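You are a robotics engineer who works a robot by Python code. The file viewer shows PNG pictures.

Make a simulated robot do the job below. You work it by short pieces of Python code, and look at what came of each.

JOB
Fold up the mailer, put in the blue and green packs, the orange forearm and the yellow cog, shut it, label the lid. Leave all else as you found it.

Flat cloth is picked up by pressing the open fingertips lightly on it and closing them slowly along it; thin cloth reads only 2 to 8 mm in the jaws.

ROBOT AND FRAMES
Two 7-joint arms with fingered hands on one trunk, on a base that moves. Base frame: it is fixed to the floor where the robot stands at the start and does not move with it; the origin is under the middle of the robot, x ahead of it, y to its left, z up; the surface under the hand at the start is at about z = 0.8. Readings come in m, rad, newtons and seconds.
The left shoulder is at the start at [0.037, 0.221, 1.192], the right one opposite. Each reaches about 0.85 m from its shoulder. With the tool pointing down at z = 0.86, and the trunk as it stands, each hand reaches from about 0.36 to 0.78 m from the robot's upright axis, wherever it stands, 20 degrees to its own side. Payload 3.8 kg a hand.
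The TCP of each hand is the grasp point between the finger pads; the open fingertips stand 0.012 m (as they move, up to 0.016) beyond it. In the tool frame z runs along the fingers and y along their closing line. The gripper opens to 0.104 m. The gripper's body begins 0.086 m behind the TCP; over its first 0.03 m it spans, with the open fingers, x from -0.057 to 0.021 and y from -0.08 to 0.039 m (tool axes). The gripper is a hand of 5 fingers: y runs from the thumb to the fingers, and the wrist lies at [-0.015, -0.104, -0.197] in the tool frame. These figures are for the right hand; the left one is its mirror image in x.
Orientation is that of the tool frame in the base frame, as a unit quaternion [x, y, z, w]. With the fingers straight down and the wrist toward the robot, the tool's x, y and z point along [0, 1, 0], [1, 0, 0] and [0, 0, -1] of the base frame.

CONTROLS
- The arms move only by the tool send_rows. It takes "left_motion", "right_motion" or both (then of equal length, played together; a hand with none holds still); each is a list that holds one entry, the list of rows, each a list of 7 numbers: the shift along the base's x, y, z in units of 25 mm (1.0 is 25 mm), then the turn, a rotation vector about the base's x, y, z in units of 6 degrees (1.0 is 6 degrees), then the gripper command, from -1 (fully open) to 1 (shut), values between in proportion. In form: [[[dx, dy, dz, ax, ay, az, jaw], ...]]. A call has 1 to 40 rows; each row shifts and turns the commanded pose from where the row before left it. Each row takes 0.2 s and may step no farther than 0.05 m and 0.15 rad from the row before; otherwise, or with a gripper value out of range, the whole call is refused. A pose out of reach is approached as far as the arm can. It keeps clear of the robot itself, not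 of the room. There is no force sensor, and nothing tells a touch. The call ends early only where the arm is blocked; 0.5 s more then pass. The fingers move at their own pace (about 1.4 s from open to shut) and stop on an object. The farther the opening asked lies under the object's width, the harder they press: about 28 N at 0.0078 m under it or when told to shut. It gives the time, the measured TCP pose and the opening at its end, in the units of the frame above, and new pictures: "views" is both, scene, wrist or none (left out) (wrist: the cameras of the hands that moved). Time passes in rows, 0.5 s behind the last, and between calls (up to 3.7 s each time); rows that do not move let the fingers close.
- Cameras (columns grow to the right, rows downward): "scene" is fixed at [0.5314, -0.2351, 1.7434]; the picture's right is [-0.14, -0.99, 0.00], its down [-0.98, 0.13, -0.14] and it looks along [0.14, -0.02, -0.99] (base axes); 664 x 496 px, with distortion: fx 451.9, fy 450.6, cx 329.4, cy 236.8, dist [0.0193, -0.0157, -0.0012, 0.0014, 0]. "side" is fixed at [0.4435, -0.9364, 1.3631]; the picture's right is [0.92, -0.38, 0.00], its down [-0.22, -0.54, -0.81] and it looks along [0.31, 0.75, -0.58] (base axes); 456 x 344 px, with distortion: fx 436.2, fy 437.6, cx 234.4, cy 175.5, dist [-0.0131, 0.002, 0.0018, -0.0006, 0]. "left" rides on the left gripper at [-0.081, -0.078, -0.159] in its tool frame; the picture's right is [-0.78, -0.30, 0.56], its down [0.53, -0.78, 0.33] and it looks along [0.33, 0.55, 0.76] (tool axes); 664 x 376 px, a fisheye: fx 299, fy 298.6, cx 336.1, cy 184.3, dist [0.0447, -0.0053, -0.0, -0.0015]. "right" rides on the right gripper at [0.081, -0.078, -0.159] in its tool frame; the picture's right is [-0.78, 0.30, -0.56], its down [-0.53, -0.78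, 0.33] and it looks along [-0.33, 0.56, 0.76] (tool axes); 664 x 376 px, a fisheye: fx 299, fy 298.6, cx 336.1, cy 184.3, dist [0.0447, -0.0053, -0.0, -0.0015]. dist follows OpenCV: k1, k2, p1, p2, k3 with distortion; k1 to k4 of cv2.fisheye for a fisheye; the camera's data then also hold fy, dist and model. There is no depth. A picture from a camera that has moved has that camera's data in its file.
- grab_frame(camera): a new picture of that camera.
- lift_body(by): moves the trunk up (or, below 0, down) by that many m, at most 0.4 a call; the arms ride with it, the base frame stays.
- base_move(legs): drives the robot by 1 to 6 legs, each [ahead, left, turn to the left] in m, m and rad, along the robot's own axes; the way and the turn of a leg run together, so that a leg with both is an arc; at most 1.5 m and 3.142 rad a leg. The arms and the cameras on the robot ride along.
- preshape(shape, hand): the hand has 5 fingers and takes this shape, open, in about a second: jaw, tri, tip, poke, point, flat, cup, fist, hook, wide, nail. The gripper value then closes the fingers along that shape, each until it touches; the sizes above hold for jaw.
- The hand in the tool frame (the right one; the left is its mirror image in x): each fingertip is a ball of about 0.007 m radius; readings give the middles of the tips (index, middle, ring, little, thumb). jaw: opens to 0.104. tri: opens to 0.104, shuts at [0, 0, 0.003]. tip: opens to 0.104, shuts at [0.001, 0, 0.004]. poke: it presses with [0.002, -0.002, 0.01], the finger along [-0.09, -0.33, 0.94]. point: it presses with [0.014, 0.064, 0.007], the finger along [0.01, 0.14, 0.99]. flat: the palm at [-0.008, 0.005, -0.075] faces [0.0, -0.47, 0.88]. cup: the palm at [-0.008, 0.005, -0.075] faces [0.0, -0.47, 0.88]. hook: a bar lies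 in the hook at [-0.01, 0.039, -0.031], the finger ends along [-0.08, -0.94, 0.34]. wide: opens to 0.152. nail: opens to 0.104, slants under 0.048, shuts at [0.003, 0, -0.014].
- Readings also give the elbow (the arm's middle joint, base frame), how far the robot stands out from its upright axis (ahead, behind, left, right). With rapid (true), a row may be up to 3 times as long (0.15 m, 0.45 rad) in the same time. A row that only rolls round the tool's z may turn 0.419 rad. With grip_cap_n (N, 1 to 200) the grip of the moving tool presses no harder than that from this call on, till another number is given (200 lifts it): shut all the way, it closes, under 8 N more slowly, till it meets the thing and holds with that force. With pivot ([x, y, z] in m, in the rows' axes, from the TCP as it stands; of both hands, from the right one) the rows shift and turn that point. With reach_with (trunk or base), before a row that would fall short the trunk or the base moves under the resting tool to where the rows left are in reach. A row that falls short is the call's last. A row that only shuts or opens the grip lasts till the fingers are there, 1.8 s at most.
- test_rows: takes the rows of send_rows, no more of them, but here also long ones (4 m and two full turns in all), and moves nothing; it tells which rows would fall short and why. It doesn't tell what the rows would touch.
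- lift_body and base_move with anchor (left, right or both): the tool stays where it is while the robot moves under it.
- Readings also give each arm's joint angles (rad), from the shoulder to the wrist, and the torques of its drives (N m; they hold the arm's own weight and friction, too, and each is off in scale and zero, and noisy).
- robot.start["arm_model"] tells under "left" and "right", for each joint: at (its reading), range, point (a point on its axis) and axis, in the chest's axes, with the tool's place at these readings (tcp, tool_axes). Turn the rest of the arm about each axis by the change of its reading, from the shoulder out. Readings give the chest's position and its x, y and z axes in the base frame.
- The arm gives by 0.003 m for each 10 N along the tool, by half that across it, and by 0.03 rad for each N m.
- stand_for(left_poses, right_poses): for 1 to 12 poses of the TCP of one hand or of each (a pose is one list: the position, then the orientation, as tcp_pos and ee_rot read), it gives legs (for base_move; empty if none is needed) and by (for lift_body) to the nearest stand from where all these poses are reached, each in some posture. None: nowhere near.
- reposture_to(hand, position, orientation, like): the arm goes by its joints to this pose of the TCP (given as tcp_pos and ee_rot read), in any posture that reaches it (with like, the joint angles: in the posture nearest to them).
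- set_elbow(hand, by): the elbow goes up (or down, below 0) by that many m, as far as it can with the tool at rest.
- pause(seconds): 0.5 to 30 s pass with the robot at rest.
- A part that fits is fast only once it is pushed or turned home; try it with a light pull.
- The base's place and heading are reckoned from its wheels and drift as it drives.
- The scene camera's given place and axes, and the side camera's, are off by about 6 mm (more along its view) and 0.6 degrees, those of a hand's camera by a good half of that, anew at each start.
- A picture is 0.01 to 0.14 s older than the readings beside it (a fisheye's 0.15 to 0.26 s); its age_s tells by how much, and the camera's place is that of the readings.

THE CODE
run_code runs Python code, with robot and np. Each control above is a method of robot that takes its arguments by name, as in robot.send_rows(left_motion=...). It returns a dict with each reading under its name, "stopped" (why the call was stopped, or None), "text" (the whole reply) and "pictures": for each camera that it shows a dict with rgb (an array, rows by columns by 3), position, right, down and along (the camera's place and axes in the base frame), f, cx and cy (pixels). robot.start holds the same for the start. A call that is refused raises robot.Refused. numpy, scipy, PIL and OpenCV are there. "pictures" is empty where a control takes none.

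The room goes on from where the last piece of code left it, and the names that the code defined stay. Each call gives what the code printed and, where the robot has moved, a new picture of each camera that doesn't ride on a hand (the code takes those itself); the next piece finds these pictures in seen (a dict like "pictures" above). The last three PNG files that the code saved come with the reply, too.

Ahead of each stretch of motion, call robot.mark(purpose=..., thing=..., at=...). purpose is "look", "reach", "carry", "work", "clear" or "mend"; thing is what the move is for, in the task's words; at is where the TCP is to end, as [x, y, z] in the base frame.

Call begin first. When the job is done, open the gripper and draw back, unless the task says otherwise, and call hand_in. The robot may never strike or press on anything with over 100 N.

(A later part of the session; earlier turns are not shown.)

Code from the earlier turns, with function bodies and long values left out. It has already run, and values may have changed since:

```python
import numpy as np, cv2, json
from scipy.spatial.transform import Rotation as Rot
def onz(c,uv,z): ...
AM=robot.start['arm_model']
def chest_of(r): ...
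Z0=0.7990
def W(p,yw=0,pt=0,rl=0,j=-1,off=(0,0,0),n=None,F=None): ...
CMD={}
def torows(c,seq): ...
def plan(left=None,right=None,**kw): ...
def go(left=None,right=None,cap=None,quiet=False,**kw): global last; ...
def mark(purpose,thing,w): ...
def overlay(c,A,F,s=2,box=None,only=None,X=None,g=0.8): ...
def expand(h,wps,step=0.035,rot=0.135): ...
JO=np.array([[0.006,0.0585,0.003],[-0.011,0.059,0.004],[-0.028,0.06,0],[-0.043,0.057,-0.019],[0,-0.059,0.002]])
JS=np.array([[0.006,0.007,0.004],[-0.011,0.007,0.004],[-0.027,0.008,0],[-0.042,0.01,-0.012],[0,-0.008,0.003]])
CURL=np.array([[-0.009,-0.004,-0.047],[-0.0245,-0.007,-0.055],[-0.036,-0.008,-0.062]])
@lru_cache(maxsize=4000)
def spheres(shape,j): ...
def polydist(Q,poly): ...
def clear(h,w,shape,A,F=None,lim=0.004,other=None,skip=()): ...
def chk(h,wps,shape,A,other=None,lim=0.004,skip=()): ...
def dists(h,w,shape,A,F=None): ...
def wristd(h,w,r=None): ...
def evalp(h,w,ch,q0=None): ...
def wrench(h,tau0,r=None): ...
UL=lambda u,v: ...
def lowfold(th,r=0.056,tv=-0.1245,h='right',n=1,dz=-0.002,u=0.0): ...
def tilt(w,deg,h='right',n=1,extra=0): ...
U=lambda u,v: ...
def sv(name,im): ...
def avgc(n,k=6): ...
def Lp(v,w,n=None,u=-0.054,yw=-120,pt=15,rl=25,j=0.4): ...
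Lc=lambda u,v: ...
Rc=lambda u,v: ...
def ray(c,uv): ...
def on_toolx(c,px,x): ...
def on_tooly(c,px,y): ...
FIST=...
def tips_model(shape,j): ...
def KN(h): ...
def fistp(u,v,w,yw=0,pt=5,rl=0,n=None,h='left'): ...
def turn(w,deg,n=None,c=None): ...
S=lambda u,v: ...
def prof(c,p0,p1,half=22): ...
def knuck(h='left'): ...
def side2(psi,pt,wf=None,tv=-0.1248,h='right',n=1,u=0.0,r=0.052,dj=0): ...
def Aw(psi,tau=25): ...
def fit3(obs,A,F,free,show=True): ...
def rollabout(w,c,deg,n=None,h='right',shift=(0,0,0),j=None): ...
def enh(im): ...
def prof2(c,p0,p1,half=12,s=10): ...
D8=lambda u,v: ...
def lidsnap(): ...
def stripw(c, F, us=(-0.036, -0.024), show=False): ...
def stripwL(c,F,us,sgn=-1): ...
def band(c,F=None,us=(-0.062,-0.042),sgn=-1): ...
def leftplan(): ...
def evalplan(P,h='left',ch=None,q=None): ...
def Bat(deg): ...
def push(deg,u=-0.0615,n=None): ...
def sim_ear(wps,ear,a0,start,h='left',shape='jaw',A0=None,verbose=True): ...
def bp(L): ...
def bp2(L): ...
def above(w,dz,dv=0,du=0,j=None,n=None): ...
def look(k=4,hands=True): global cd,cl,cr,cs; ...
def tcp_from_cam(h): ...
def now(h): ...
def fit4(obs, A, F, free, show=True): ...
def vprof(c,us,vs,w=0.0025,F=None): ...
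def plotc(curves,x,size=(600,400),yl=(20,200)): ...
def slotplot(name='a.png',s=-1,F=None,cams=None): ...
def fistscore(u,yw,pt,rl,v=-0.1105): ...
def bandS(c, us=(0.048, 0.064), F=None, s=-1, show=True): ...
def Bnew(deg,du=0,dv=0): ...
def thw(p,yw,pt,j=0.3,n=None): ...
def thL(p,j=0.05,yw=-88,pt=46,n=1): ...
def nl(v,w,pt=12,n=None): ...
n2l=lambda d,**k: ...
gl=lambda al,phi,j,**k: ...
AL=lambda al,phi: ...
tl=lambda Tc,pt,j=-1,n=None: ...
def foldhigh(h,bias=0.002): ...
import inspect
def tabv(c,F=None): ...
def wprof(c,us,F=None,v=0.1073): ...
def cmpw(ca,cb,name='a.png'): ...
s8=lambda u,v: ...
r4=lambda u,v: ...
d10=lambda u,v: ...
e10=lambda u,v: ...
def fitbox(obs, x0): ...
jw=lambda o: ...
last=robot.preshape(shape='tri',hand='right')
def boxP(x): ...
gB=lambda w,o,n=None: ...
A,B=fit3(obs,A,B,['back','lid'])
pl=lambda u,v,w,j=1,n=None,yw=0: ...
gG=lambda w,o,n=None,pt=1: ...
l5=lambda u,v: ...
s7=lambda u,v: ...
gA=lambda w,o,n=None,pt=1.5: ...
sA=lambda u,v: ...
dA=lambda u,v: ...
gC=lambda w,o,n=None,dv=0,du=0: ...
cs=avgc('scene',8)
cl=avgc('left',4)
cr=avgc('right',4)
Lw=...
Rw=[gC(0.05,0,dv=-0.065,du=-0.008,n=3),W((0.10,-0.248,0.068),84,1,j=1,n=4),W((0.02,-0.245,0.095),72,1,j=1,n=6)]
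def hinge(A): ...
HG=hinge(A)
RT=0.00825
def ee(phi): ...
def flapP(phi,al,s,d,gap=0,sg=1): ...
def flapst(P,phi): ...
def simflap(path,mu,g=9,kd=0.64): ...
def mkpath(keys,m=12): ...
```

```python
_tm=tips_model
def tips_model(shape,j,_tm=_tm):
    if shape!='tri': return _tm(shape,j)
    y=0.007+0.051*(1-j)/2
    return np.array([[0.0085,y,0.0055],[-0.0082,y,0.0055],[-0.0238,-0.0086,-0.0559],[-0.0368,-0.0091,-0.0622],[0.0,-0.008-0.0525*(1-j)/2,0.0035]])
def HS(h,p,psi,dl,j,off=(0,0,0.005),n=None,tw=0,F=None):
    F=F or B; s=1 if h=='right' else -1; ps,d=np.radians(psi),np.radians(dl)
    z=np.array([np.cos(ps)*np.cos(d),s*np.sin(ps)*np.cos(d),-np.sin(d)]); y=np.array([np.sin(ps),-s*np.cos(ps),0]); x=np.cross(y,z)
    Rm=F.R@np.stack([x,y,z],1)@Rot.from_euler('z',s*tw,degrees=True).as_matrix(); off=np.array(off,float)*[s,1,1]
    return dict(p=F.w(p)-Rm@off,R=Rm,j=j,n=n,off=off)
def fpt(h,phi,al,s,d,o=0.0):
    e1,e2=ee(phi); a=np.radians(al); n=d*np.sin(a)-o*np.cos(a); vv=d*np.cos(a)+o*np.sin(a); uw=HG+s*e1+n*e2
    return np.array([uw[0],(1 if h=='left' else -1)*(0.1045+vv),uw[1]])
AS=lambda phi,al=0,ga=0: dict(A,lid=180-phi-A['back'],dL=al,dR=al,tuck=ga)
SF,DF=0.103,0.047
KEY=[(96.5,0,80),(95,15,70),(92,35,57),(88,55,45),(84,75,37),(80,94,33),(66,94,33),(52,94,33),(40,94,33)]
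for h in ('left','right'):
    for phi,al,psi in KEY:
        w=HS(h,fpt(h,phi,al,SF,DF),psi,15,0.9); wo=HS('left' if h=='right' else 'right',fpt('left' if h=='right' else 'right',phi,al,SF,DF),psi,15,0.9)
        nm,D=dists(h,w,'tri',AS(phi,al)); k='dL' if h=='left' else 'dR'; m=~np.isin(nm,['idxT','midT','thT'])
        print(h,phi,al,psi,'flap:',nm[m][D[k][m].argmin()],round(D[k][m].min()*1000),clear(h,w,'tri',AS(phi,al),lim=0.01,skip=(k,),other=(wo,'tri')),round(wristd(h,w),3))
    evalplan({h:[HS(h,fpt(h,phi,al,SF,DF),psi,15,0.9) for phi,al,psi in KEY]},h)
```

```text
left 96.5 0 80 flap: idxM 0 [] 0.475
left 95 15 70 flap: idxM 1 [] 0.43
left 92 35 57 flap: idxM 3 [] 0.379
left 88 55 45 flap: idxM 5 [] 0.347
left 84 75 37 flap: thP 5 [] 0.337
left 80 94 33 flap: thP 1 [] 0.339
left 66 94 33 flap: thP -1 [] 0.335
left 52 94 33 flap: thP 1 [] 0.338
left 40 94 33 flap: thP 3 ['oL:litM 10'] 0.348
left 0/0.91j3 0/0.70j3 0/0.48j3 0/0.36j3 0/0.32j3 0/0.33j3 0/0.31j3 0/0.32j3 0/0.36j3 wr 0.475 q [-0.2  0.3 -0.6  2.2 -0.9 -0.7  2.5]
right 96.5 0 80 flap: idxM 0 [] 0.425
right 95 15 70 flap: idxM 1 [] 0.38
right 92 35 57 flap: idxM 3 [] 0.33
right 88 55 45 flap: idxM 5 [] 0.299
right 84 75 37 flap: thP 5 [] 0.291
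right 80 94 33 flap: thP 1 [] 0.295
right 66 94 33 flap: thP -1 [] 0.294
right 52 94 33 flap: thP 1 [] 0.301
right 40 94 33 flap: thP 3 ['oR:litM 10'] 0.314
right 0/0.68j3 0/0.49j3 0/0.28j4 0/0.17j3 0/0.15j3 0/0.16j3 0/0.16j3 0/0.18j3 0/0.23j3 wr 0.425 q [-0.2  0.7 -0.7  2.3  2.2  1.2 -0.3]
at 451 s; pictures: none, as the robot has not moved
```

```python
def tips_model(shape,j):
    if shape=='fist': return FIST.copy()
    t=(1-j)/2; T=JS+(JO-JS)*t; T=T.copy()
    if shape in('nail','tip'): T[1:4]=CURL; T[0,0]=0.001
    if shape=='nail': z=np.interp(t,[0,0.46,0.66,1],[-0.014,-0.014,0.004,0.002]); T[0,2]=T[4,2]=z; T[0,0]=T[4,0]=0.002
    if shape=='tri':
        y=0.007+0.051*t; return np.array([[0.0085,y,0.0055],[-0.0082,y,0.0055],[-0.0238,-0.0086,-0.0559],[-0.0368,-0.0091,-0.0622],[0.0,-0.008-0.0525*t,0.0035]])
    return T
SF,DF=0.102,0.049
KEY=[(96.5,0,82),(95,15,70),(92,35,55),(88,55,42),(84,75,32),(80,94,26),(66,94,26),(52,94,26),(40,94,26)]
DL=18
def stand(h,out,j,n=None,du=0,dw=0): 
    w=HS(h,fpt(h,96.5,0,SF,DF),82,DL,j,n=n); w['p']=w['p']-out*w['R'][:,2]+B.R@np.array([du,0,dw]); return w
def blend(a,b,t,p,j,n=None): return dict(p=B.w(p),R=Rot.from_rotvec(Rot.from_matrix(b['R']@a['R'].T).as_rotvec()*t).as_matrix()@a['R'],j=j,n=n,off=np.zeros(3))
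relL=[pl(0.007,-0.026,0.0248,j=0.38,n=1),pl(0.007,-0.026,0.0248,j=jw(0.046),n=1)]
sL=stand('left',0.045,jw(0.04),n=2); a0=relL[-1]
outL=[pl(0.006,-0.024,0.066,j=jw(0.046),n=1),pl(0.003,-0.008,0.104,j=jw(0.046),n=1),blend(a0,sL,0.25,(0.0,0.075,0.130),0.1,n=3),blend(a0,sL,0.6,(0.01,0.175,0.160),0.15,n=3),blend(a0,sL,0.88,(0.05,0.215,0.185),0.2,n=3),sL]
cg=lambda w,j=1,n=None,u=0.0,v=0.062,yw=10: W((u,v,w),yw,1,j=j,n=n)
inR=[dict(CMD['right'],n=3),W((0.005,-0.20,0.110),62,1,j=1,n=2),W((-0.004,-0.11,0.116),44,1,j=1,n=3),W((-0.004,0.015,0.114),19,1,j=1,n=4),cg(0.102,v=0.054,yw=11,n=1),cg(0.072,n=1),cg(0.040,n=2),cg(0.0305,n=1)]
sv_=dict(CMD['left']); CMD['left']=dict(relL[-1]); seq=plan(outL,inR); CMD['left']=sv_
for i,(l,r) in enumerate(zip(seq['left'],seq['right'])):
    r=dict(r,j=0.18); c1=clear('left',l,'jaw',A,lim=0.01,other=(r,'tri')); c2=clear('right',r,'tri',A,lim=0.008)
    if c1 or c2: print(i,c1,c2)
fold=lambda h:[HS(h,fpt(h,phi,al,SF,DF),psi,DL,1) for phi,al,psi in KEY]
evalplan({'L':seq['left']+fold('left')},'left')
sR=stand('right',0.045,jw(0.04),n=2); a1=cg(0.03)
outR=[cg(0.070,j=jw(0.06),n=1),cg(0.106,v=0.046,j=jw(0.055),n=1),blend(a1,sR,0.2,(-0.002,-0.04,0.128),0.1,n=3),blend(a1,sR,0.6,(0.008,-0.17,0.160),0.15,n=4),blend(a1,sR,0.88,(0.05,-0.215,0.185),0.2,n=3),sR]
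evalplan({'R':seq['right']+outR+fold('right')},'right')
t=robot.test_rows(left_motion=[torows(CMD['left'],relL+outL+fold('left'))]); print(t['text'])
t=robot.test_rows(right_motion=[torows(CMD['right'],inR+outR+fold('right'))]); print(t['text'])
```

```text
L 0/0.50j5 0/0.42j5 0/0.49j5 0/0.54j3 0/0.48j3 0/0.45j3 0/0.46j3 0/0.48j3 0/0.51j3 0/0.60j3 0/0.69j3 0/0.78j3 0/0.86j3 0/0.94j3 0/0.94j3 0/0.94j3 0/0.94j3 0/0.93j3 0/0.68j3 0/0.45j3 0/0.33j3 0/0.31j3 0/0.34j3 0/0.33j3 0/0.34j3 0/0.38j3 wr 0.48 q [-0.1  0.3 -0.7  2.1 -1.  -1.   2.5]
R 0/0.79j3 0/0.79j3 0/0.79j3 0/0.68j3 0/0.58j3 0/0.50j3 0/0.43j3 0/0.38j3 0/0.37j3 0/0.37j3 0/0.40j3 0/0.46j3 0/0.42j5 0/0.47j5 0/0.50j5 0/0.54j5 0/0.56j5 0/0.46j5 0/0.39j5 0/0.31j3 0/0.33j3 4/0.03j2 41/0.03j2 0/0.66j4 0/0.41j4 0/0.16j4 0/0.15j3 0/0.14j3 0/0.18j3 0/0.17j3 0/0.20j3 0/0.24j3 wr 0.449 q [-0.1  0.6 -0.7  2.3  2.1  1.3 -0.4]
every row is in reach
left fingertips at the last pose, as now bent (base frame): [[0.645, -0.249, 0.907], [0.641, -0.245, 0.892], [0.636, -0.24, 0.877], [0.624, -0.228, 0.866], [0.612, -0.275, 0.904]]
right hand would fall short: row 4, 5, 6, 7, 8, 9, 10, 11, 19, 20, 21, 22, 23 (row 4: the arm would meet the other arm; short by 0.05 m and 0.175 rad; another posture of the arm reaches the last pose; with reach_with the robot looks for a place from which the rows are in reach)
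right fingertips at the last pose, as now bent (base frame): [[0.558, -0.479, 0.91], [0.552, -0.48, 0.893], [0.479, -0.452, 0.898], [0.471, -0.451, 0.888], [0.55, -0.423, 0.902]]
at 451 s; pictures: scene, side
```

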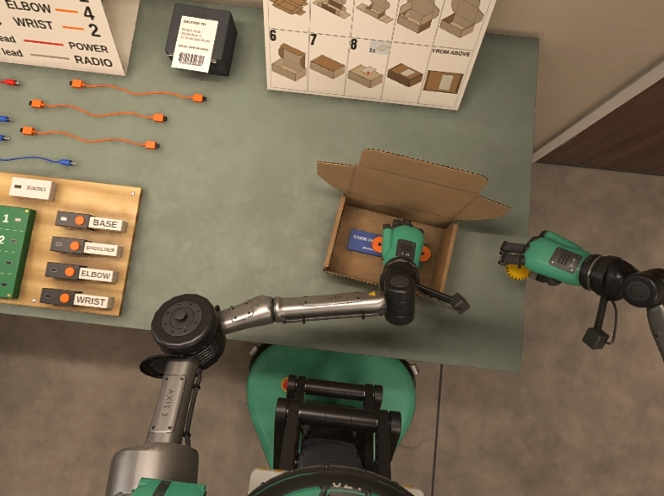

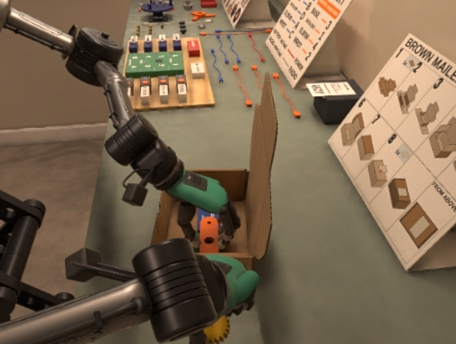

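```python
def dense(h,c0,wps,**k):
    sv_=CMD[h]; CMD[h]=dict(c0); s=expand(h,wps,**k); CMD[h]=sv_; return s
def evd(h,seq,q=None,every=3):
    ch=chest_of(last); out=[]
    for i,w in enumerate(seq):
        e=evalp(h,w,ch,q); dq=0 if q is None else np.abs(e[3]-q).max(); q=e[3]
        if i%every==0 or i==len(seq)-1 or e[0]>0.002: print(i,f'{e[0]*1000:.0f} m{e[1]:.2f} j{e[2]} dq{dq:.2f}',np.round(q,2),np.round(e[4],2))
    return q
evd('right',dense('right',CMD['right'],[dict(w,n=None) for w in inR+outR+fold('right')],step=0.025,rot=0.1),every=4)
Lall=relL+outL; Rall=[CMD['right']]*len(Lall)
Rall+=inR[1:]+outR; Lall+= [Lall[-1]]*(len(Rall)-len(Lall))
Lall+=fold('left'); Rall+=fold('right'); print(len(Lall))
t=robot.test_rows(left_motion=[torows(CMD['left'],Lall)],right_motion=[torows(CMD['right'],Rall)]); print(t['text'])
```

```text
0 0 m0.79 j3 dq0.00 [ 0.56  1.22 -0.56  1.73  1.76 -1.12 -0.92] [-0.31 -0.47  0.3 ]
4 0 m0.46 j3 dq0.19 [ 0.59  1.18 -0.63  2.05  1.31 -0.98 -0.14] [-0.3  -0.47  0.3 ]
8 0 m0.37 j3 dq0.13 [ 0.74  0.93 -0.82  2.15  0.81 -1.19  0.5 ] [-0.25 -0.42  0.25]
12 0 m0.46 j3 dq0.09 [ 0.84  0.58 -0.98  2.06  0.46 -1.5   0.89] [-0.21 -0.33  0.22]
16 0 m0.47 j5 dq0.03 [ 0.83  0.39 -1.08  1.88  0.26 -1.54  1.07] [-0.21 -0.28  0.2 ]
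20 0 m0.51 j5 dq0.05 [ 0.77  0.37 -1.06  1.84  0.2  -1.5   1.05] [-0.22 -0.27  0.18]
24 0 m0.44 j5 dq0.09 [ 0.78  0.5  -0.94  2.03  0.34 -1.57  1.03] [-0.22 -0.31  0.2 ]
28 0 m0.28 j3 dq0.13 [ 0.59  0.93 -0.69  2.24  0.63 -1.2   1.14] [-0.28 -0.42  0.24]
32 0 m0.30 j3 dq0.24 [ 0.29  1.49 -0.51  2.22  1.02 -0.46  1.24] [-0.34 -0.5   0.36]
36 0 m0.05 j4 dq0.58 [ 0.7   1.61 -1.01  2.    2.82 -0.18 -0.28] [-0.36 -0.5   0.39]
37 4 m0.03 j2 dq1.56 [ 2.25  1.63 -2.54  1.94  2.83 -0.25 -0.27] [-0.36 -0.51  0.37]
38 22 m0.03 j2 dq0.08 [ 2.27  1.6  -2.54  1.95  2.83 -0.22 -0.18] [-0.36 -0.5   0.38]
39 41 m0.03 j2 dq0.09 [ 2.29  1.58 -2.54  1.95  2.83 -0.19 -0.1 ] [-0.35 -0.5   0.38]
40 0 m0.60 j4 dq2.24 [ 0.16  1.19 -0.3   1.82  2.26 -0.32  0.22] [-0.34 -0.48  0.28]
44 0 m0.47 j3 dq0.30 [-0.07  0.95 -0.06  2.04  0.94 -0.32  1.35] [-0.38 -0.45  0.22]
48 0 m0.21 j3 dq0.18 [-0.21  0.44  0.01  2.3   0.1  -0.65  1.72] [-0.45 -0.35  0.13]
52 0 m0.14 j3 dq0.19 [-0.2   0.35 -0.32  2.37 -0.68 -0.98  2.24] [-0.46 -0.31  0.12]
56 0 m0.17 j3 dq0.04 [-0.19  0.4  -0.52  2.34 -0.94 -1.16  2.47] [-0.45 -0.32  0.12]
59 0 m0.24 j3 dq0.09 [-0.27  0.45 -0.57  2.27 -1.07 -1.13  2.66] [-0.47 -0.34  0.13]
30
right hand would fall short: row 26, 27, 28, 29, 30 (row 26: joint 1, 5 at its end (1 is at the shoulder); short by 0.015 m and 0.122 rad; another posture of the arm reaches the last pose; with reach_with the robot looks for a place from which the rows are in reach)
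left fingertips at the last pose, as now bent (base frame): [[0.645, -0.249, 0.907], [0.641, -0.245, 0.892], [0.636, -0.24, 0.877], [0.624, -0.228, 0.866], [0.612, -0.275, 0.904]]
right fingertips at the last pose, as now bent (base frame): [[0.558, -0.479, 0.91], [0.552, -0.48, 0.893], [0.479, -0.452, 0.898], [0.471, -0.451, 0.888], [0.55, -0.423, 0.902]]
at 451 s; pictures: scene, side
```

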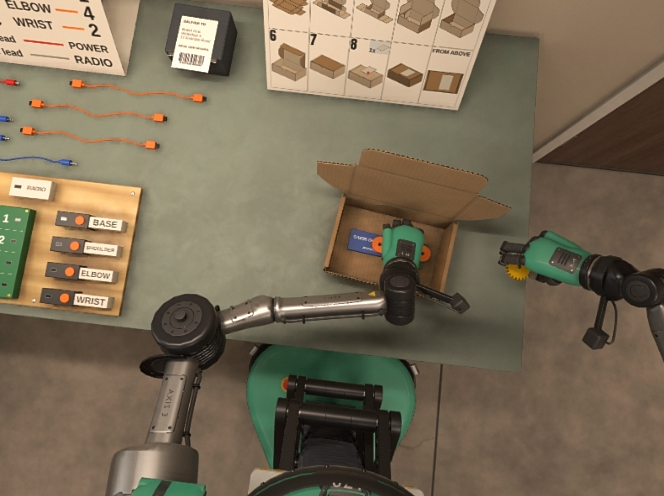

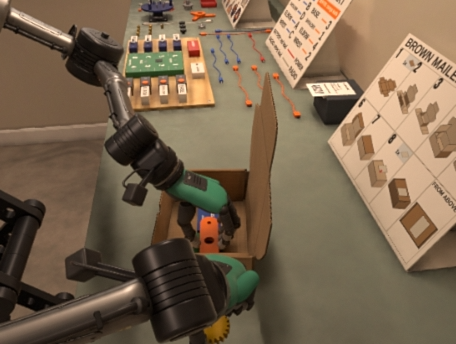

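```python
def build(DL_,psis,tw=0,sf=0.102,df=0.049):
    keys=[(96.5,0),(95,15),(92,35),(88,55),(84,75),(80,94),(66,94),(52,94),(40,94)]
    ps=np.interp([a for _,a in keys],[0,35,75,94],psis)
    F_={h:[HS(h,fpt(h,phi,al,sf,df),p_,DL_,1,tw=tw) for (phi,al),p_ in zip(keys,ps)] for h in ('left','right')}
    st={}
    for h in F_: w=dict(F_[h][0]); w['p']=w['p']-0.045*w['R'][:,2]; w['j']=0.25; st[h]=w
    return keys,F_,st
for DL_,psis,tw in ((30,(82,56,36,30),0),(40,(82,56,38,32),0),(50,(82,58,40,35),0),(30,(82,56,36,30),20),(30,(82,56,36,30),-20)):
    keys,F_,st=build(DL_,psis,tw); print('==',DL_,psis,tw)
    o=[]
    for i,(phi,al) in enumerate(keys):
        w=dict(F_['right'][i],j=0.9); nm,D=dists('right',w,'tri',AS(phi,al)); m=~np.isin(nm,['idxT','midT','thT'])
        o.append(f"{nm[m][D['dR'][m].argmin()]}{D['dR'][m].min()*1000:.0f}"+str(clear('right',w,'tri',AS(phi,al),lim=0.01,skip=('dR',),other=(dict(F_['left'][i],j=0.9),'tri')) or ''))
    print(' '.join(o))
    oR=[cg(0.106,v=0.046),blend(a1,st['right'],0.2,(-0.002,-0.04,0.128),0.1),blend(a1,st['right'],0.6,(0.008,-0.17,0.160),0.15),blend(a1,st['right'],0.88,(0.05,-0.205,0.195),0.2),st['right']]
    oL=[outL[1],blend(a0,st['left'],0.25,(0.0,0.075,0.130),0.1),blend(a0,st['left'],0.6,(0.01,0.175,0.160),0.15),blend(a0,st['left'],0.88,(0.05,0.205,0.195),0.2),st['left']]
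    Lall=oL+[oL[-1]]*8; Rall=[CMD['right']]*5+[inR[2],inR[3],inR[-1]]+oR
    t=robot.test_rows(left_motion=[torows(CMD['left'],Lall+F_['left'])],right_motion=[torows(CMD['right'],Rall+F_['right'])]); print(t['text'].split('\n')[0][:300])
    for h,pre in (('right',inR+oR),('left',oL)):
        q=None; ch=chest_of(last); Q=[]
        for w in dense(h,CMD[h],[dict(w,n=None) for w in pre+F_[h]],step=0.025,rot=0.1): e=evalp(h,w,ch,q); q=e[3]; Q.append([e[0],e[1],*q])
        Q=np.array(Q); print('  ',h,'err',Q[:,0].max().round(3),'margin',Q[:,1].min().round(2),'q6 max',Q[:,7].max().round(2),'qend',Q[-1,2:].round(1))
```

```text
== 30 (82, 56, 36, 30) 0
idxM1 idxM2 idxM3 idxM5 idxM5 thP2 thP2 thP3 idxM4
every row is in reach
   right err 0.0 margin 0.09 q6 max -0.23 qend [-0.2  0.5 -0.5  2.4 -0.8 -1.2  2.3]
   left err 0.0 margin 0.27 q6 max -0.6 qend [ 0.   0.4 -0.8  2.2 -0.7 -1.2  2.2]
== 40 (82, 56, 38, 32) 0
idxM1 idxM2 idxM3 idxM4 idxM4 thP2 idxM3 idxM2 idxM2
every row is in reach
   right err 0.0 margin 0.09 q6 max -0.39 qend [-0.1  0.6 -0.6  2.4 -0.6 -1.5  2.2]
   left err 0.0 margin 0.26 q6 max -0.78 qend [ 0.2  0.4 -0.8  2.2 -0.5 -1.4  2.1]
== 50 (82, 58, 40, 35) 0
idxM1 idxM2 idxM3 idxM3 idxM3 idxM1 idxM1 idxM0 idxM0
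every row is in reach
   right err 0.0 margin 0.1 q6 max -0.63 qend [ 0.1  0.6 -0.6  2.4 -0.4 -1.6  2. ]
   left err 0.0 margin 0.28 q6 max -0.94 qend [ 0.3  0.4 -0.8  2.2 -0.3 -1.6  1.9]
== 30 (82, 56, 36, 30) 20
idxM3 idxM4 idxM6 idxM7 thP5 thP2 thP4 thP4 thP4['oR:midT 10', 'sR:midT 10', 'iR:midT 10']
every row is in reach
   right err 0.0 margin 0.1 q6 max -0.49 qend [-0.1  0.5 -0.6  2.4 -0.5 -1.5  2.5]
   left err 0.0 margin 0.27 q6 max -0.86 qend [ 0.1  0.4 -0.8  2.2 -0.5 -1.4  2.4]
== 30 (82, 56, 36, 30) -20
idxM-3 idxM-2 idxM-1 idxM0 idxM1 idxM0 idxM-0 idxM-0 idxM-1
right hand would fall short: row 19, 20, 21, 22 (row 19: joint 1, 5 at its end (1 is at the shoulder); short by 0.019 m and 0.105 rad; another posture of the arm reaches the last pose; with reach_with the robot looks for a place from which the rows are in reach)
   right err 0.042 margin 0.03 q6 max -0.15 qend [-0.3  0.5 -0.5  2.3 -1.  -1.   2.2]
   left err 0.0 margin 0.28 q6 max -0.36 qend [-0.1  0.4 -0.7  2.2 -0.9 -0.9  2.1]
at 451 s; pictures: scene, side
```

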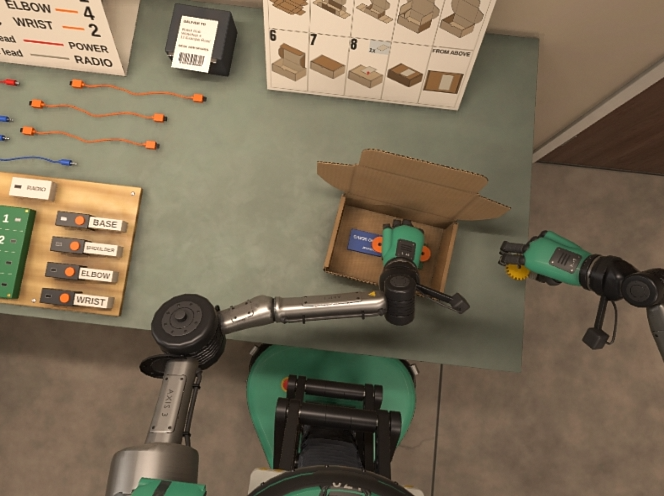

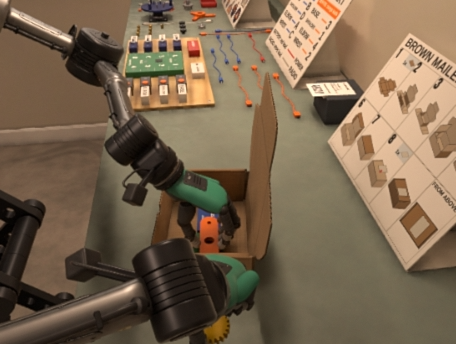

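```python
keys,F_,st=build(45,(83,57,39,33),6)
oL=[pl(0.006,-0.024,0.066,j=jw(0.046),n=1),pl(0.003,-0.008,0.104,j=jw(0.046),n=1),blend(a0,st['left'],0.25,(0.0,0.075,0.135),0.1,n=3),blend(a0,st['left'],0.6,(0.01,0.175,0.170),0.15,n=3),blend(a0,st['left'],0.9,(0.040,0.215,0.205),0.2,n=2)]
mark('clear','orange forearm',oL[1]); go(left=relL,quiet=True)
seq=plan(oL,inR)
for i,(l,r) in enumerate(zip(seq['left'],seq['right'])):
    r=dict(r,j=0.18); c1=clear('left',l,'jaw',A,lim=0.01,other=(r,'tri')); c2=clear('right',r,'tri',A,lim=0.008)
    if c1 or c2: print(i,c1,c2)
print(clear('left',dict(oL[-1],j=-1),'jaw',A,lim=0.03))
mark('carry','yellow cog',inR[-1]); go(oL,inR,cap=10)
look(3)
```

```text
[]
t 456.1 17 rows
left jaw tcp [0.0382 0.2133 0.2051] ypr [ 12.8  -3.9 -40.4] err mm [-1.8 -1.7  0.1] deg [ 0.  -0.4 -0. ] w 0.0428
   idx [0.0667 0.2109 0.2044] mid [0.0638 0.2238 0.194 ] thumb [0.0106 0.2064 0.2038] | tool idx [-0.0061, 0.0276, 0.0043] th [0.0004, -0.0283, 0.0033]
   q [0.965, 1.086, -0.876, 1.918, 1.286, -0.843, 1.018] tau [12.14, 5.27, 7.7, 0.75, -0.22, 0.81, 0.06] elbow [-0.37  0.48  0.31]
right tri tcp [-0.0017  0.0619  0.0297] ypr [10.   1.5  0.4] err mm [-1.7 -0.1 -0.8] deg [ 0.5 -0.4 -0. ] w 0.0418
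   idx [0.0247 0.0759 0.0268] mid [0.0286 0.0582 0.0272] thumb [-0.0294  0.0581  0.0258] | tool idx [0.0092, 0.0284, 0.0037] th [0.001, -0.028, 0.0032]
   q [0.808, 0.417, -1.155, 1.829, 0.22, -1.431, 1.133] tau [9.83, -0.65, 4.08, 3.12, -0.5, 0.33, -0.02] elbow [-0.21 -0.28  0.19]
at 456 s; pictures: scene, side, a.png, b.png, c.png
```

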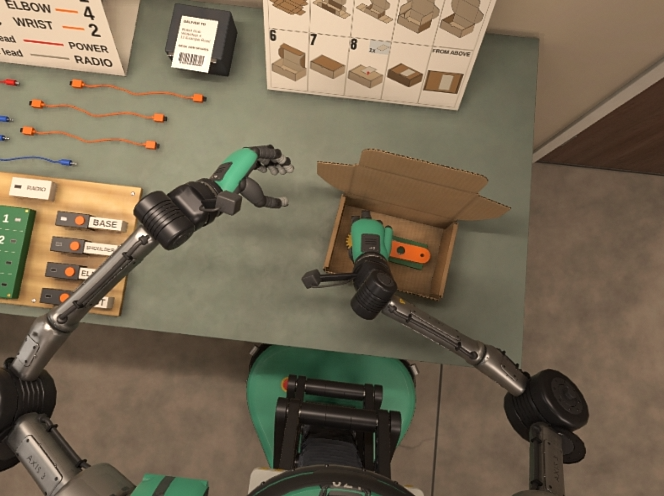

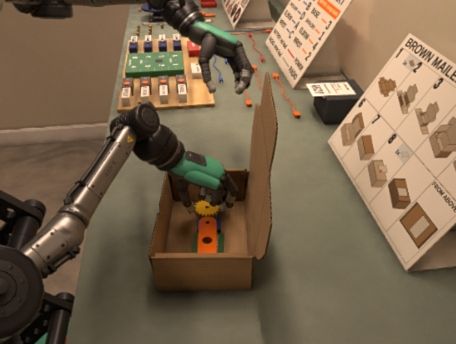

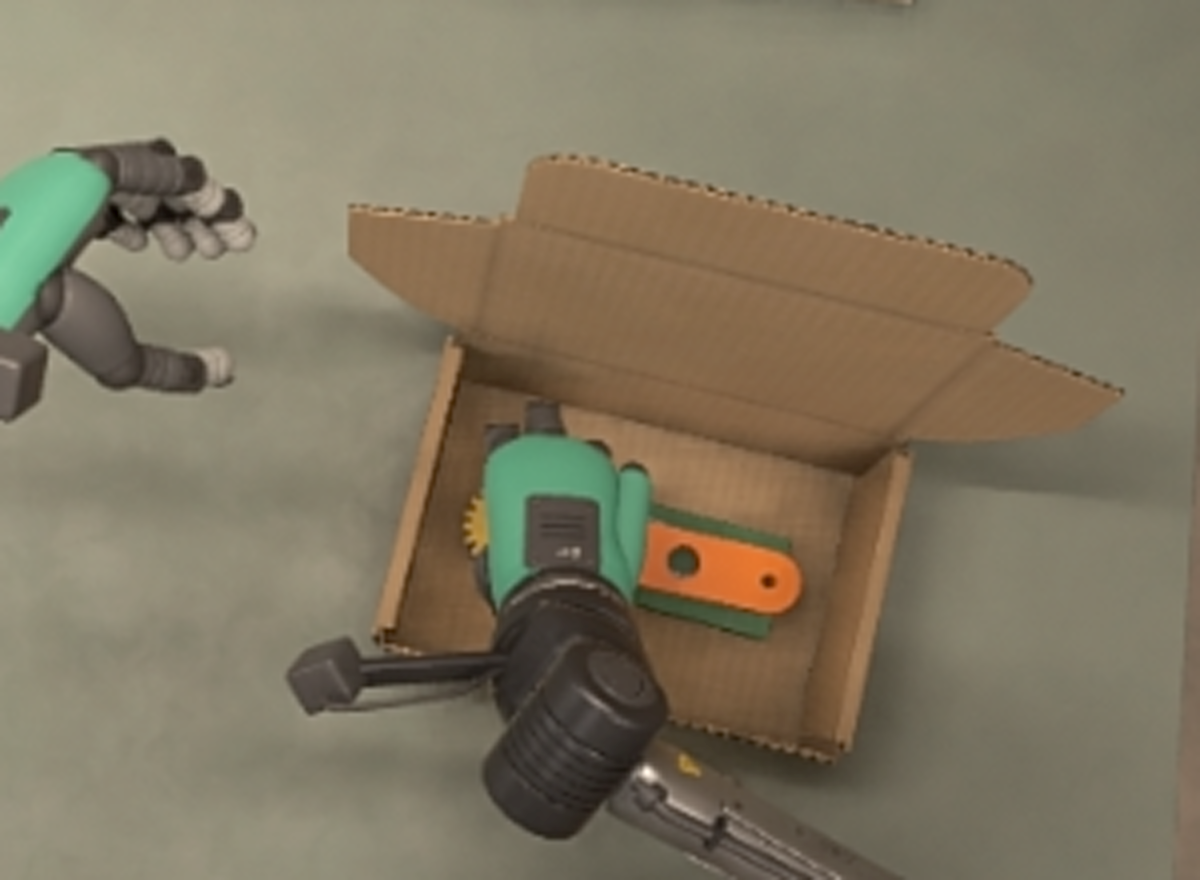

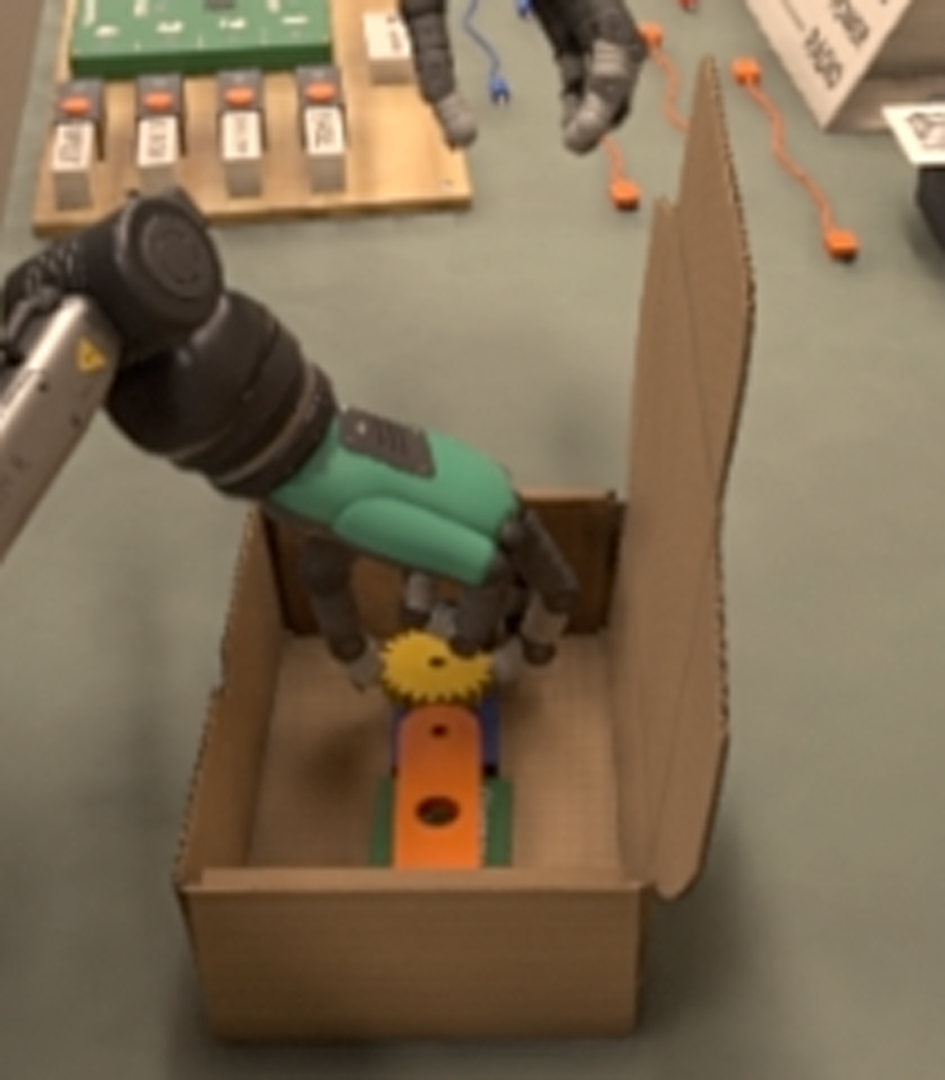

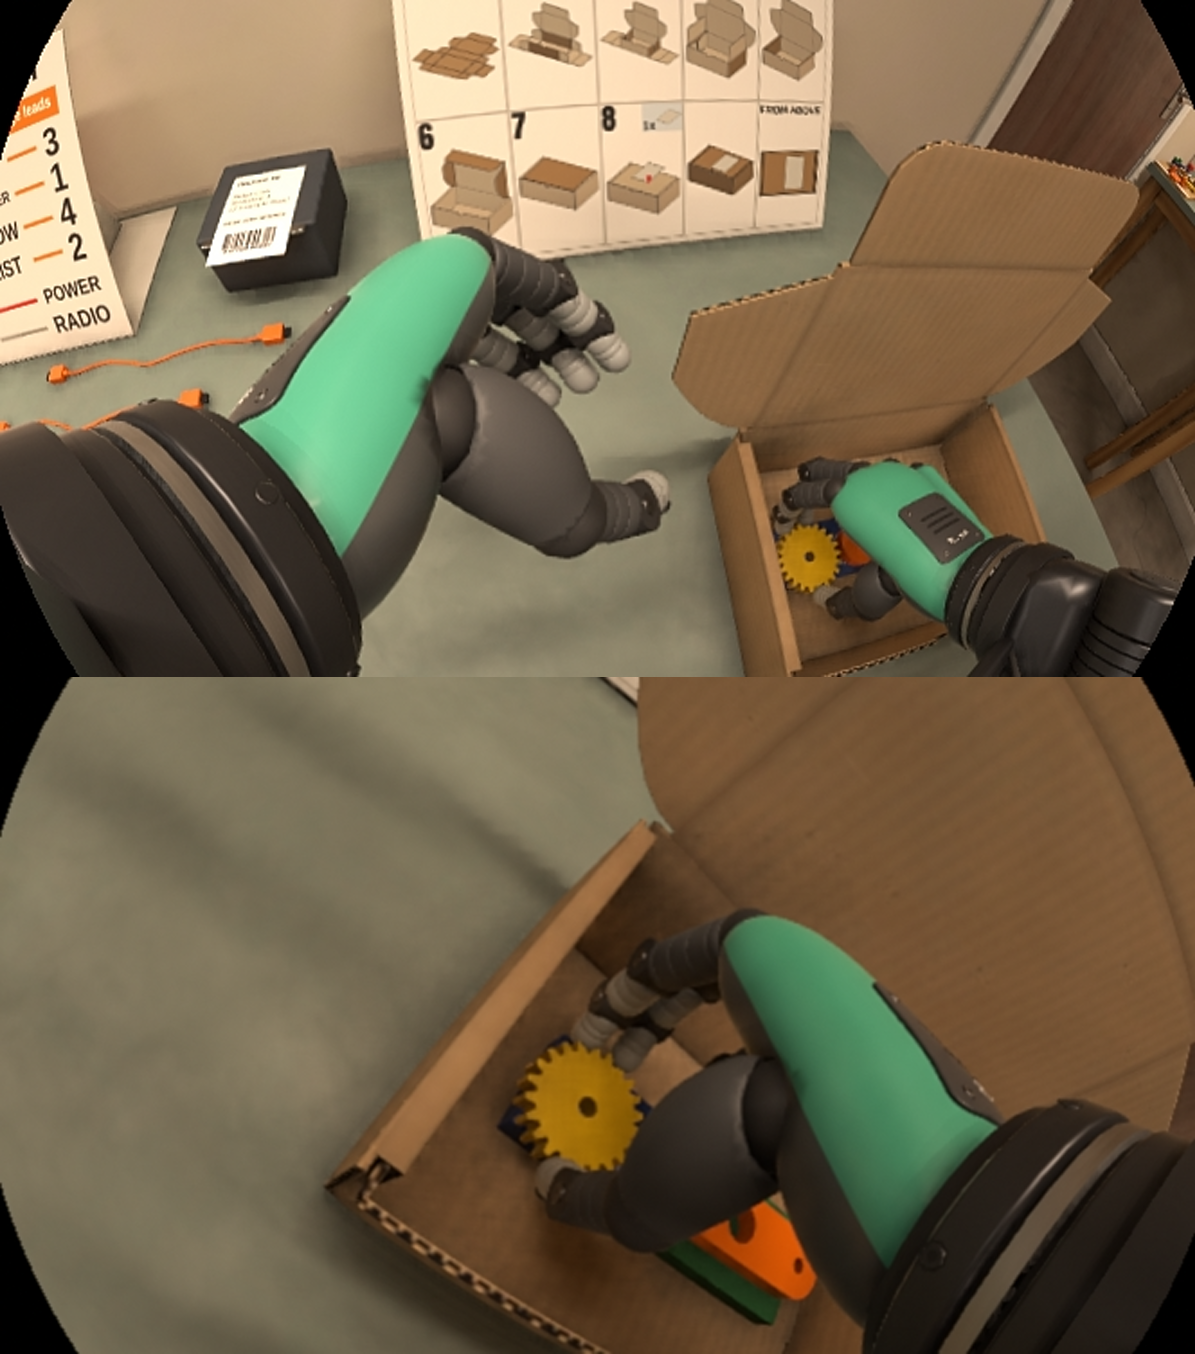

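```python
relR=[cg(0.0297,j=0.15,n=1),cg(0.0297,j=jw(0.058),n=1)]
mark('clear','yellow cog',cg(0.106,v=0.046)); go(right=relR,quiet=True)
last=robot.preshape(shape='tri',hand='left'); CMD['left']['j']=-1
oR=[cg(0.070,j=jw(0.058),v=0.060,n=1),cg(0.107,v=0.046,j=jw(0.055),n=1),blend(a1,st['right'],0.2,(-0.002,-0.04,0.135),0.1,n=3),blend(a1,st['right'],0.6,(0.008,-0.17,0.170),0.15,n=4),blend(a1,st['right'],0.9,(0.045,-0.213,0.202),0.2,n=2),blend(a1,st['right'],1.0,(0.082,-0.205,0.212),0.25,n=1),dict(st['right'],n=1)]
oL2=[dict(CMD['left'],j=0.0,n=9),blend(a0,st['left'],1.0,(0.082,0.205,0.212),0.25,n=3),dict(st['left'],n=1)]
seq=plan(oL2,oR)
for i,(l,r) in enumerate(zip(seq['left'],seq['right'])):
    c1=clear('left',l,'tri',A,lim=0.006,other=(r,'tri')); c2=clear('right',r,'tri',A,lim=0.006)
    if c1 or c2: print(i,c1,c2)
mark('reach','mailer: dust flaps of the lid',st['right']); go(oL2,oR)
look(6)
```

```text
t 461.6 13 rows
left tri tcp [0.0859 0.1883 0.2108] ypr [ 15.   -5.6 -45.1] err mm [-1.7 -0.3 -1.1] deg [-0.3 -0.3 -0.2] w 0.0387
   idx [0.1134 0.1845 0.2118] mid [0.1098 0.1971 0.2011] thumb [0.0591 0.1809 0.2103] | tool idx [-0.0083, 0.0261, 0.0044] th [0.0002, -0.0276, 0.0032]
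   q [1.021, 0.899, -0.887, 1.735, 1.279, -0.852, 1.009] tau [13.36, 5.0, 7.67, 2.07, -0.23, 0.85, 0.16] elbow [-0.33  0.46  0.29]
right tri tcp [ 0.086  -0.1886  0.2107] ypr [-15.3  -6.   44.9] err mm [-1.6 -0.  -1.2] deg [ 0.2 -0.   0.2] w 0.039
   idx [ 0.1145 -0.1847  0.2128] mid [ 0.1105 -0.1971  0.1998] thumb [ 0.0597 -0.1812  0.2112] | tool idx [0.0095, 0.0269, 0.0037] th [0.0005, -0.0272, 0.0027]
   q [0.452, 1.295, -0.372, 1.97, 1.311, -0.75, 1.122] tau [8.47, 13.15, 7.25, 1.36, -0.19, 0.95, -0.04] elbow [-0.32 -0.48  0.32]
at 462 s; pictures: scene, side, a.png, b.png, c.png
```

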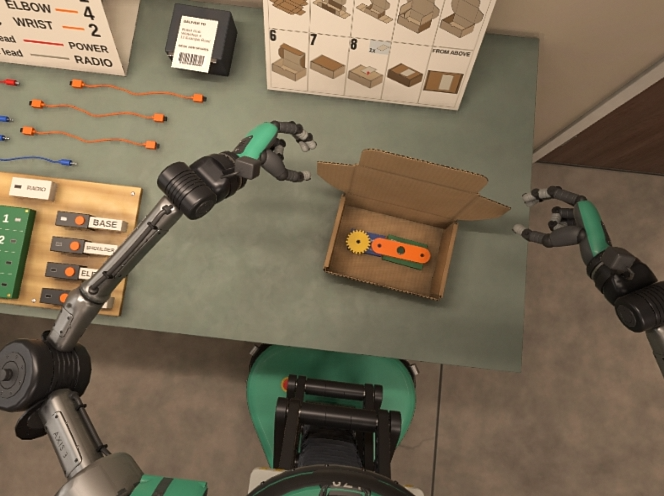

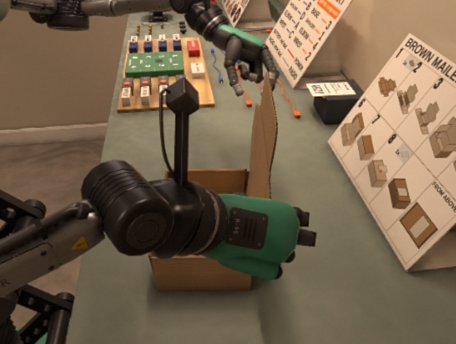

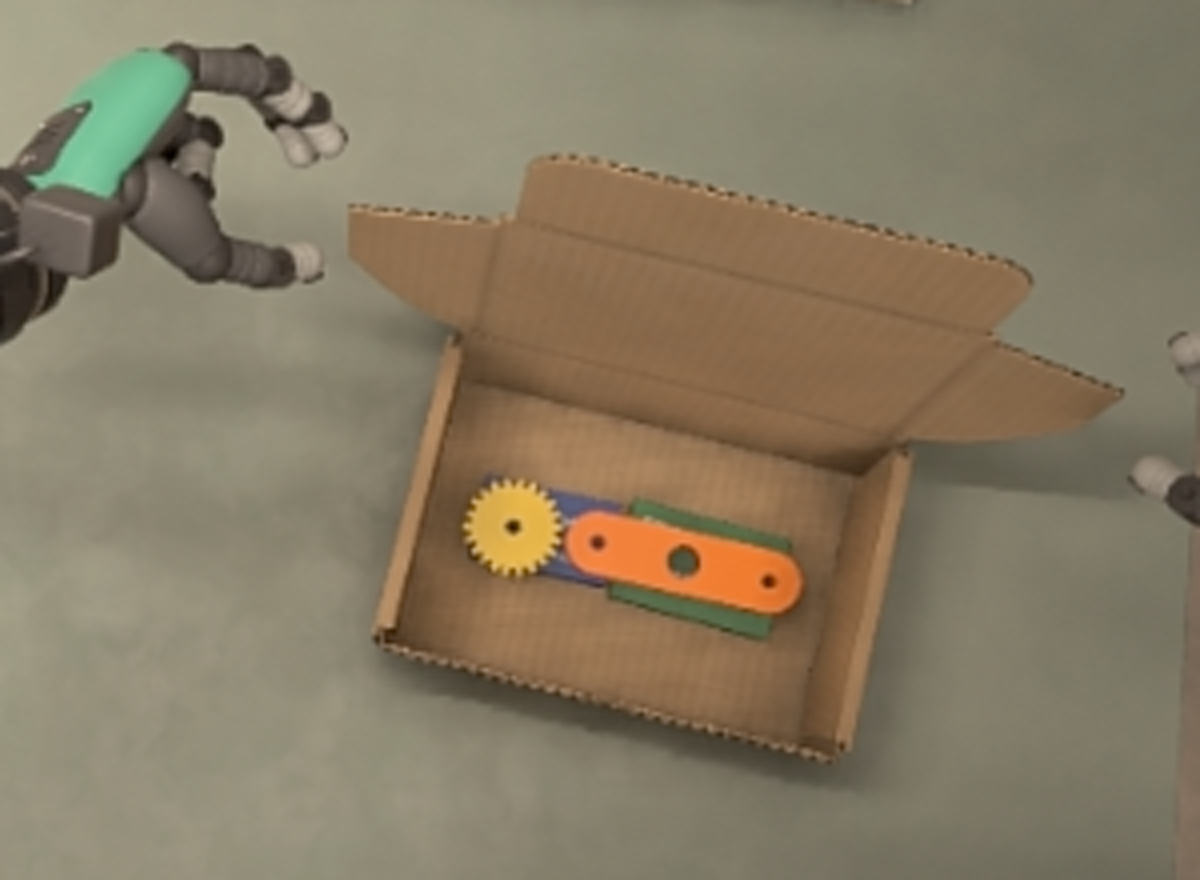

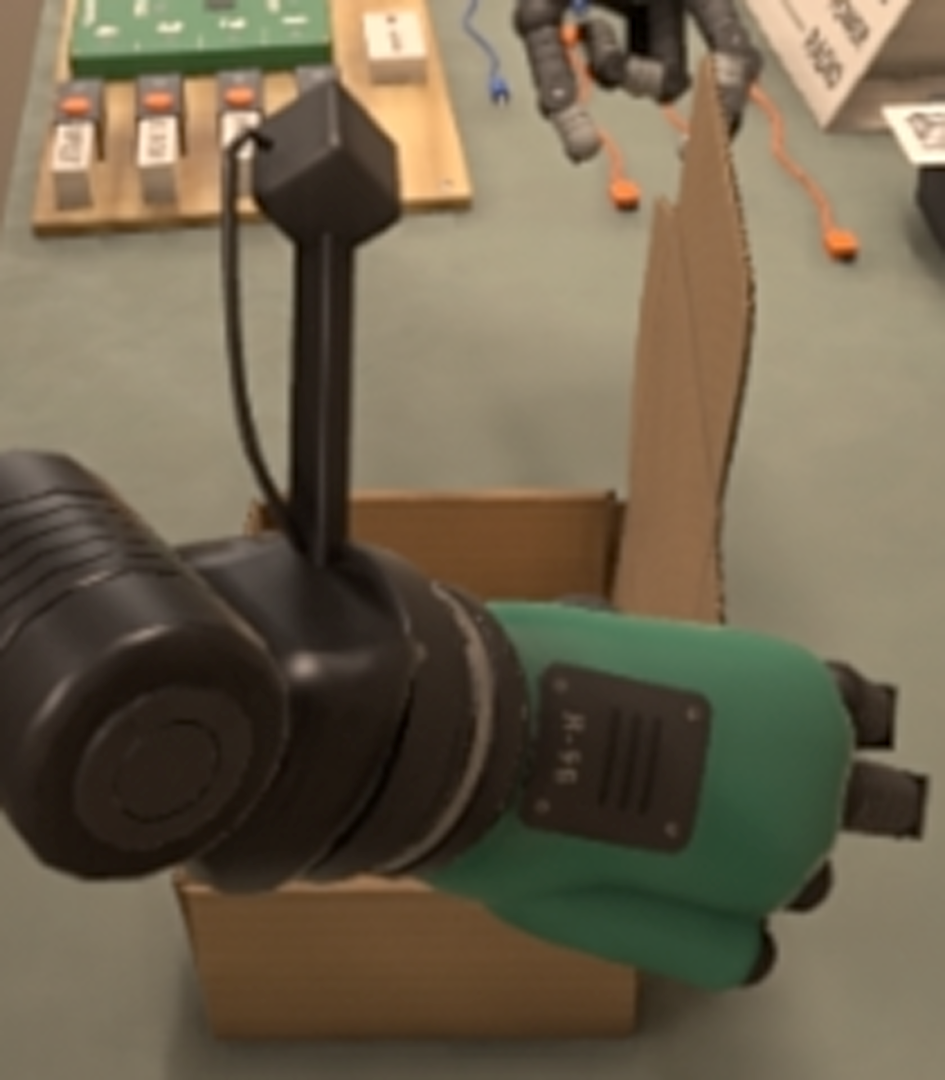

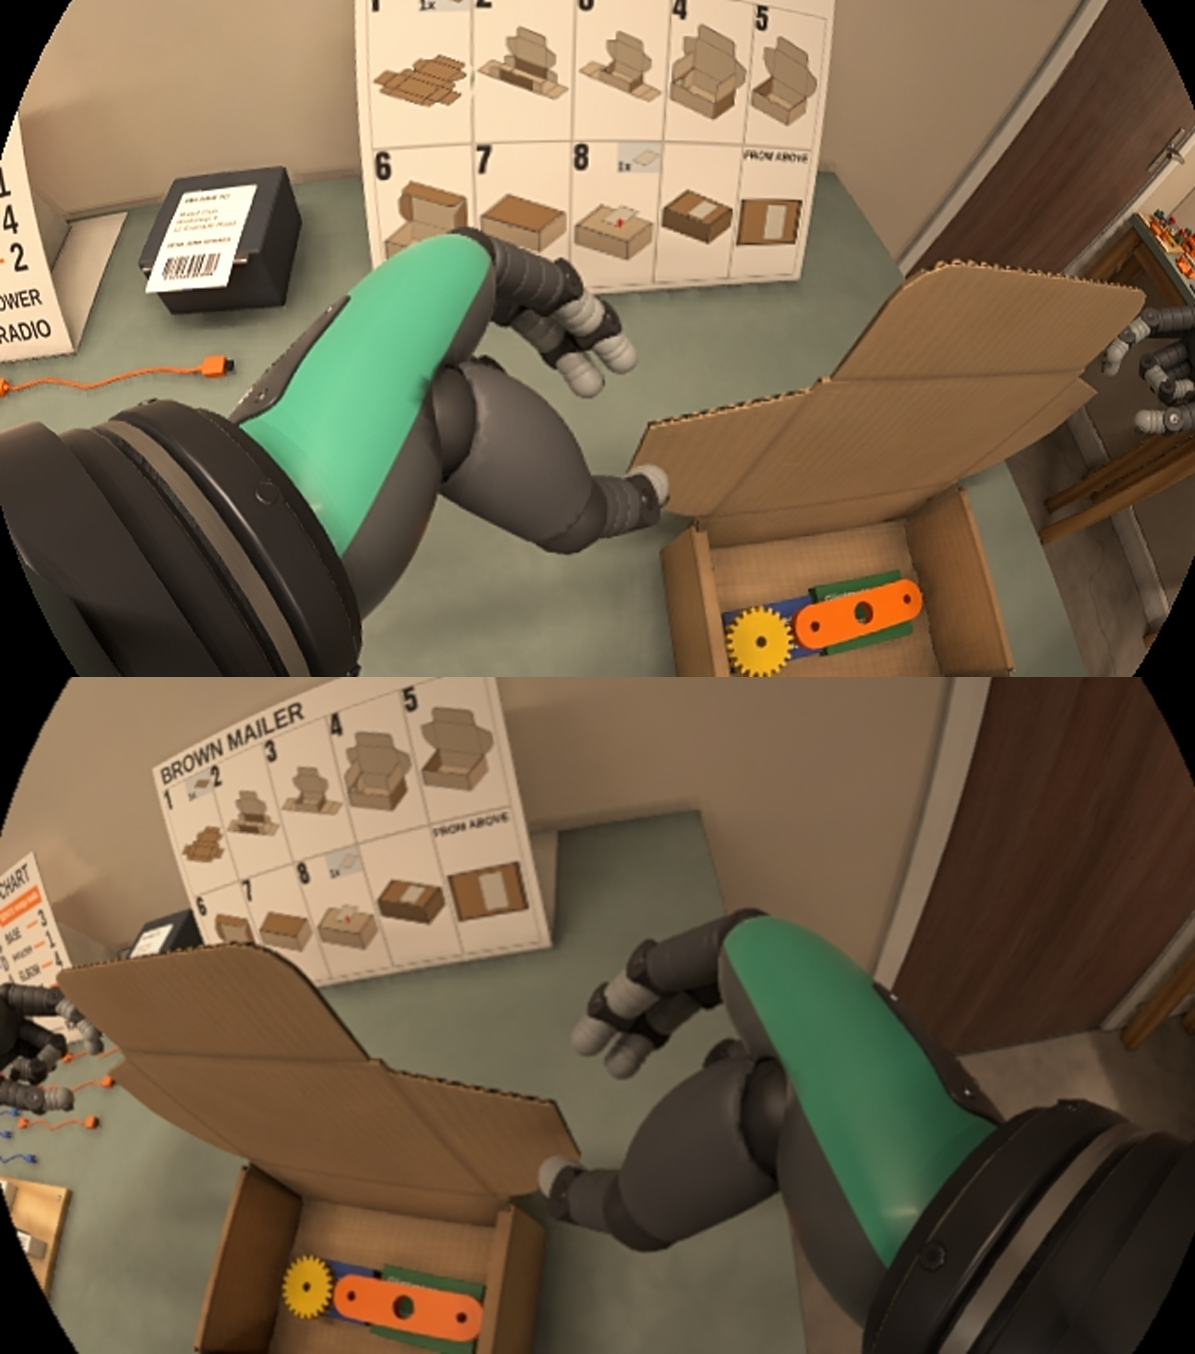

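```python
sv('a.png',overlay(cl,A,B,4,(330,130,664,376),only=['lid','tuck','dL','dR','sL','sR','back']))
sv('b.png',overlay(cr,A,B,4,(0,130,334,376),only=['lid','tuck','dL','dR','sL','sR','back']))
for nm_,p in (('cog',(513,526)),('h1',(597,542)),('h3',(768,581))): print(nm_,B.b(onz(cs,S(*p),Z0+0.023)[0]))
```

```text
cog [-0.0014  0.0625  0.023 ]
h1 [0.0011 0.0186 0.023 ]
h3 [ 0.003 -0.071  0.023]
at 462 s; pictures: a.png, b.png
```

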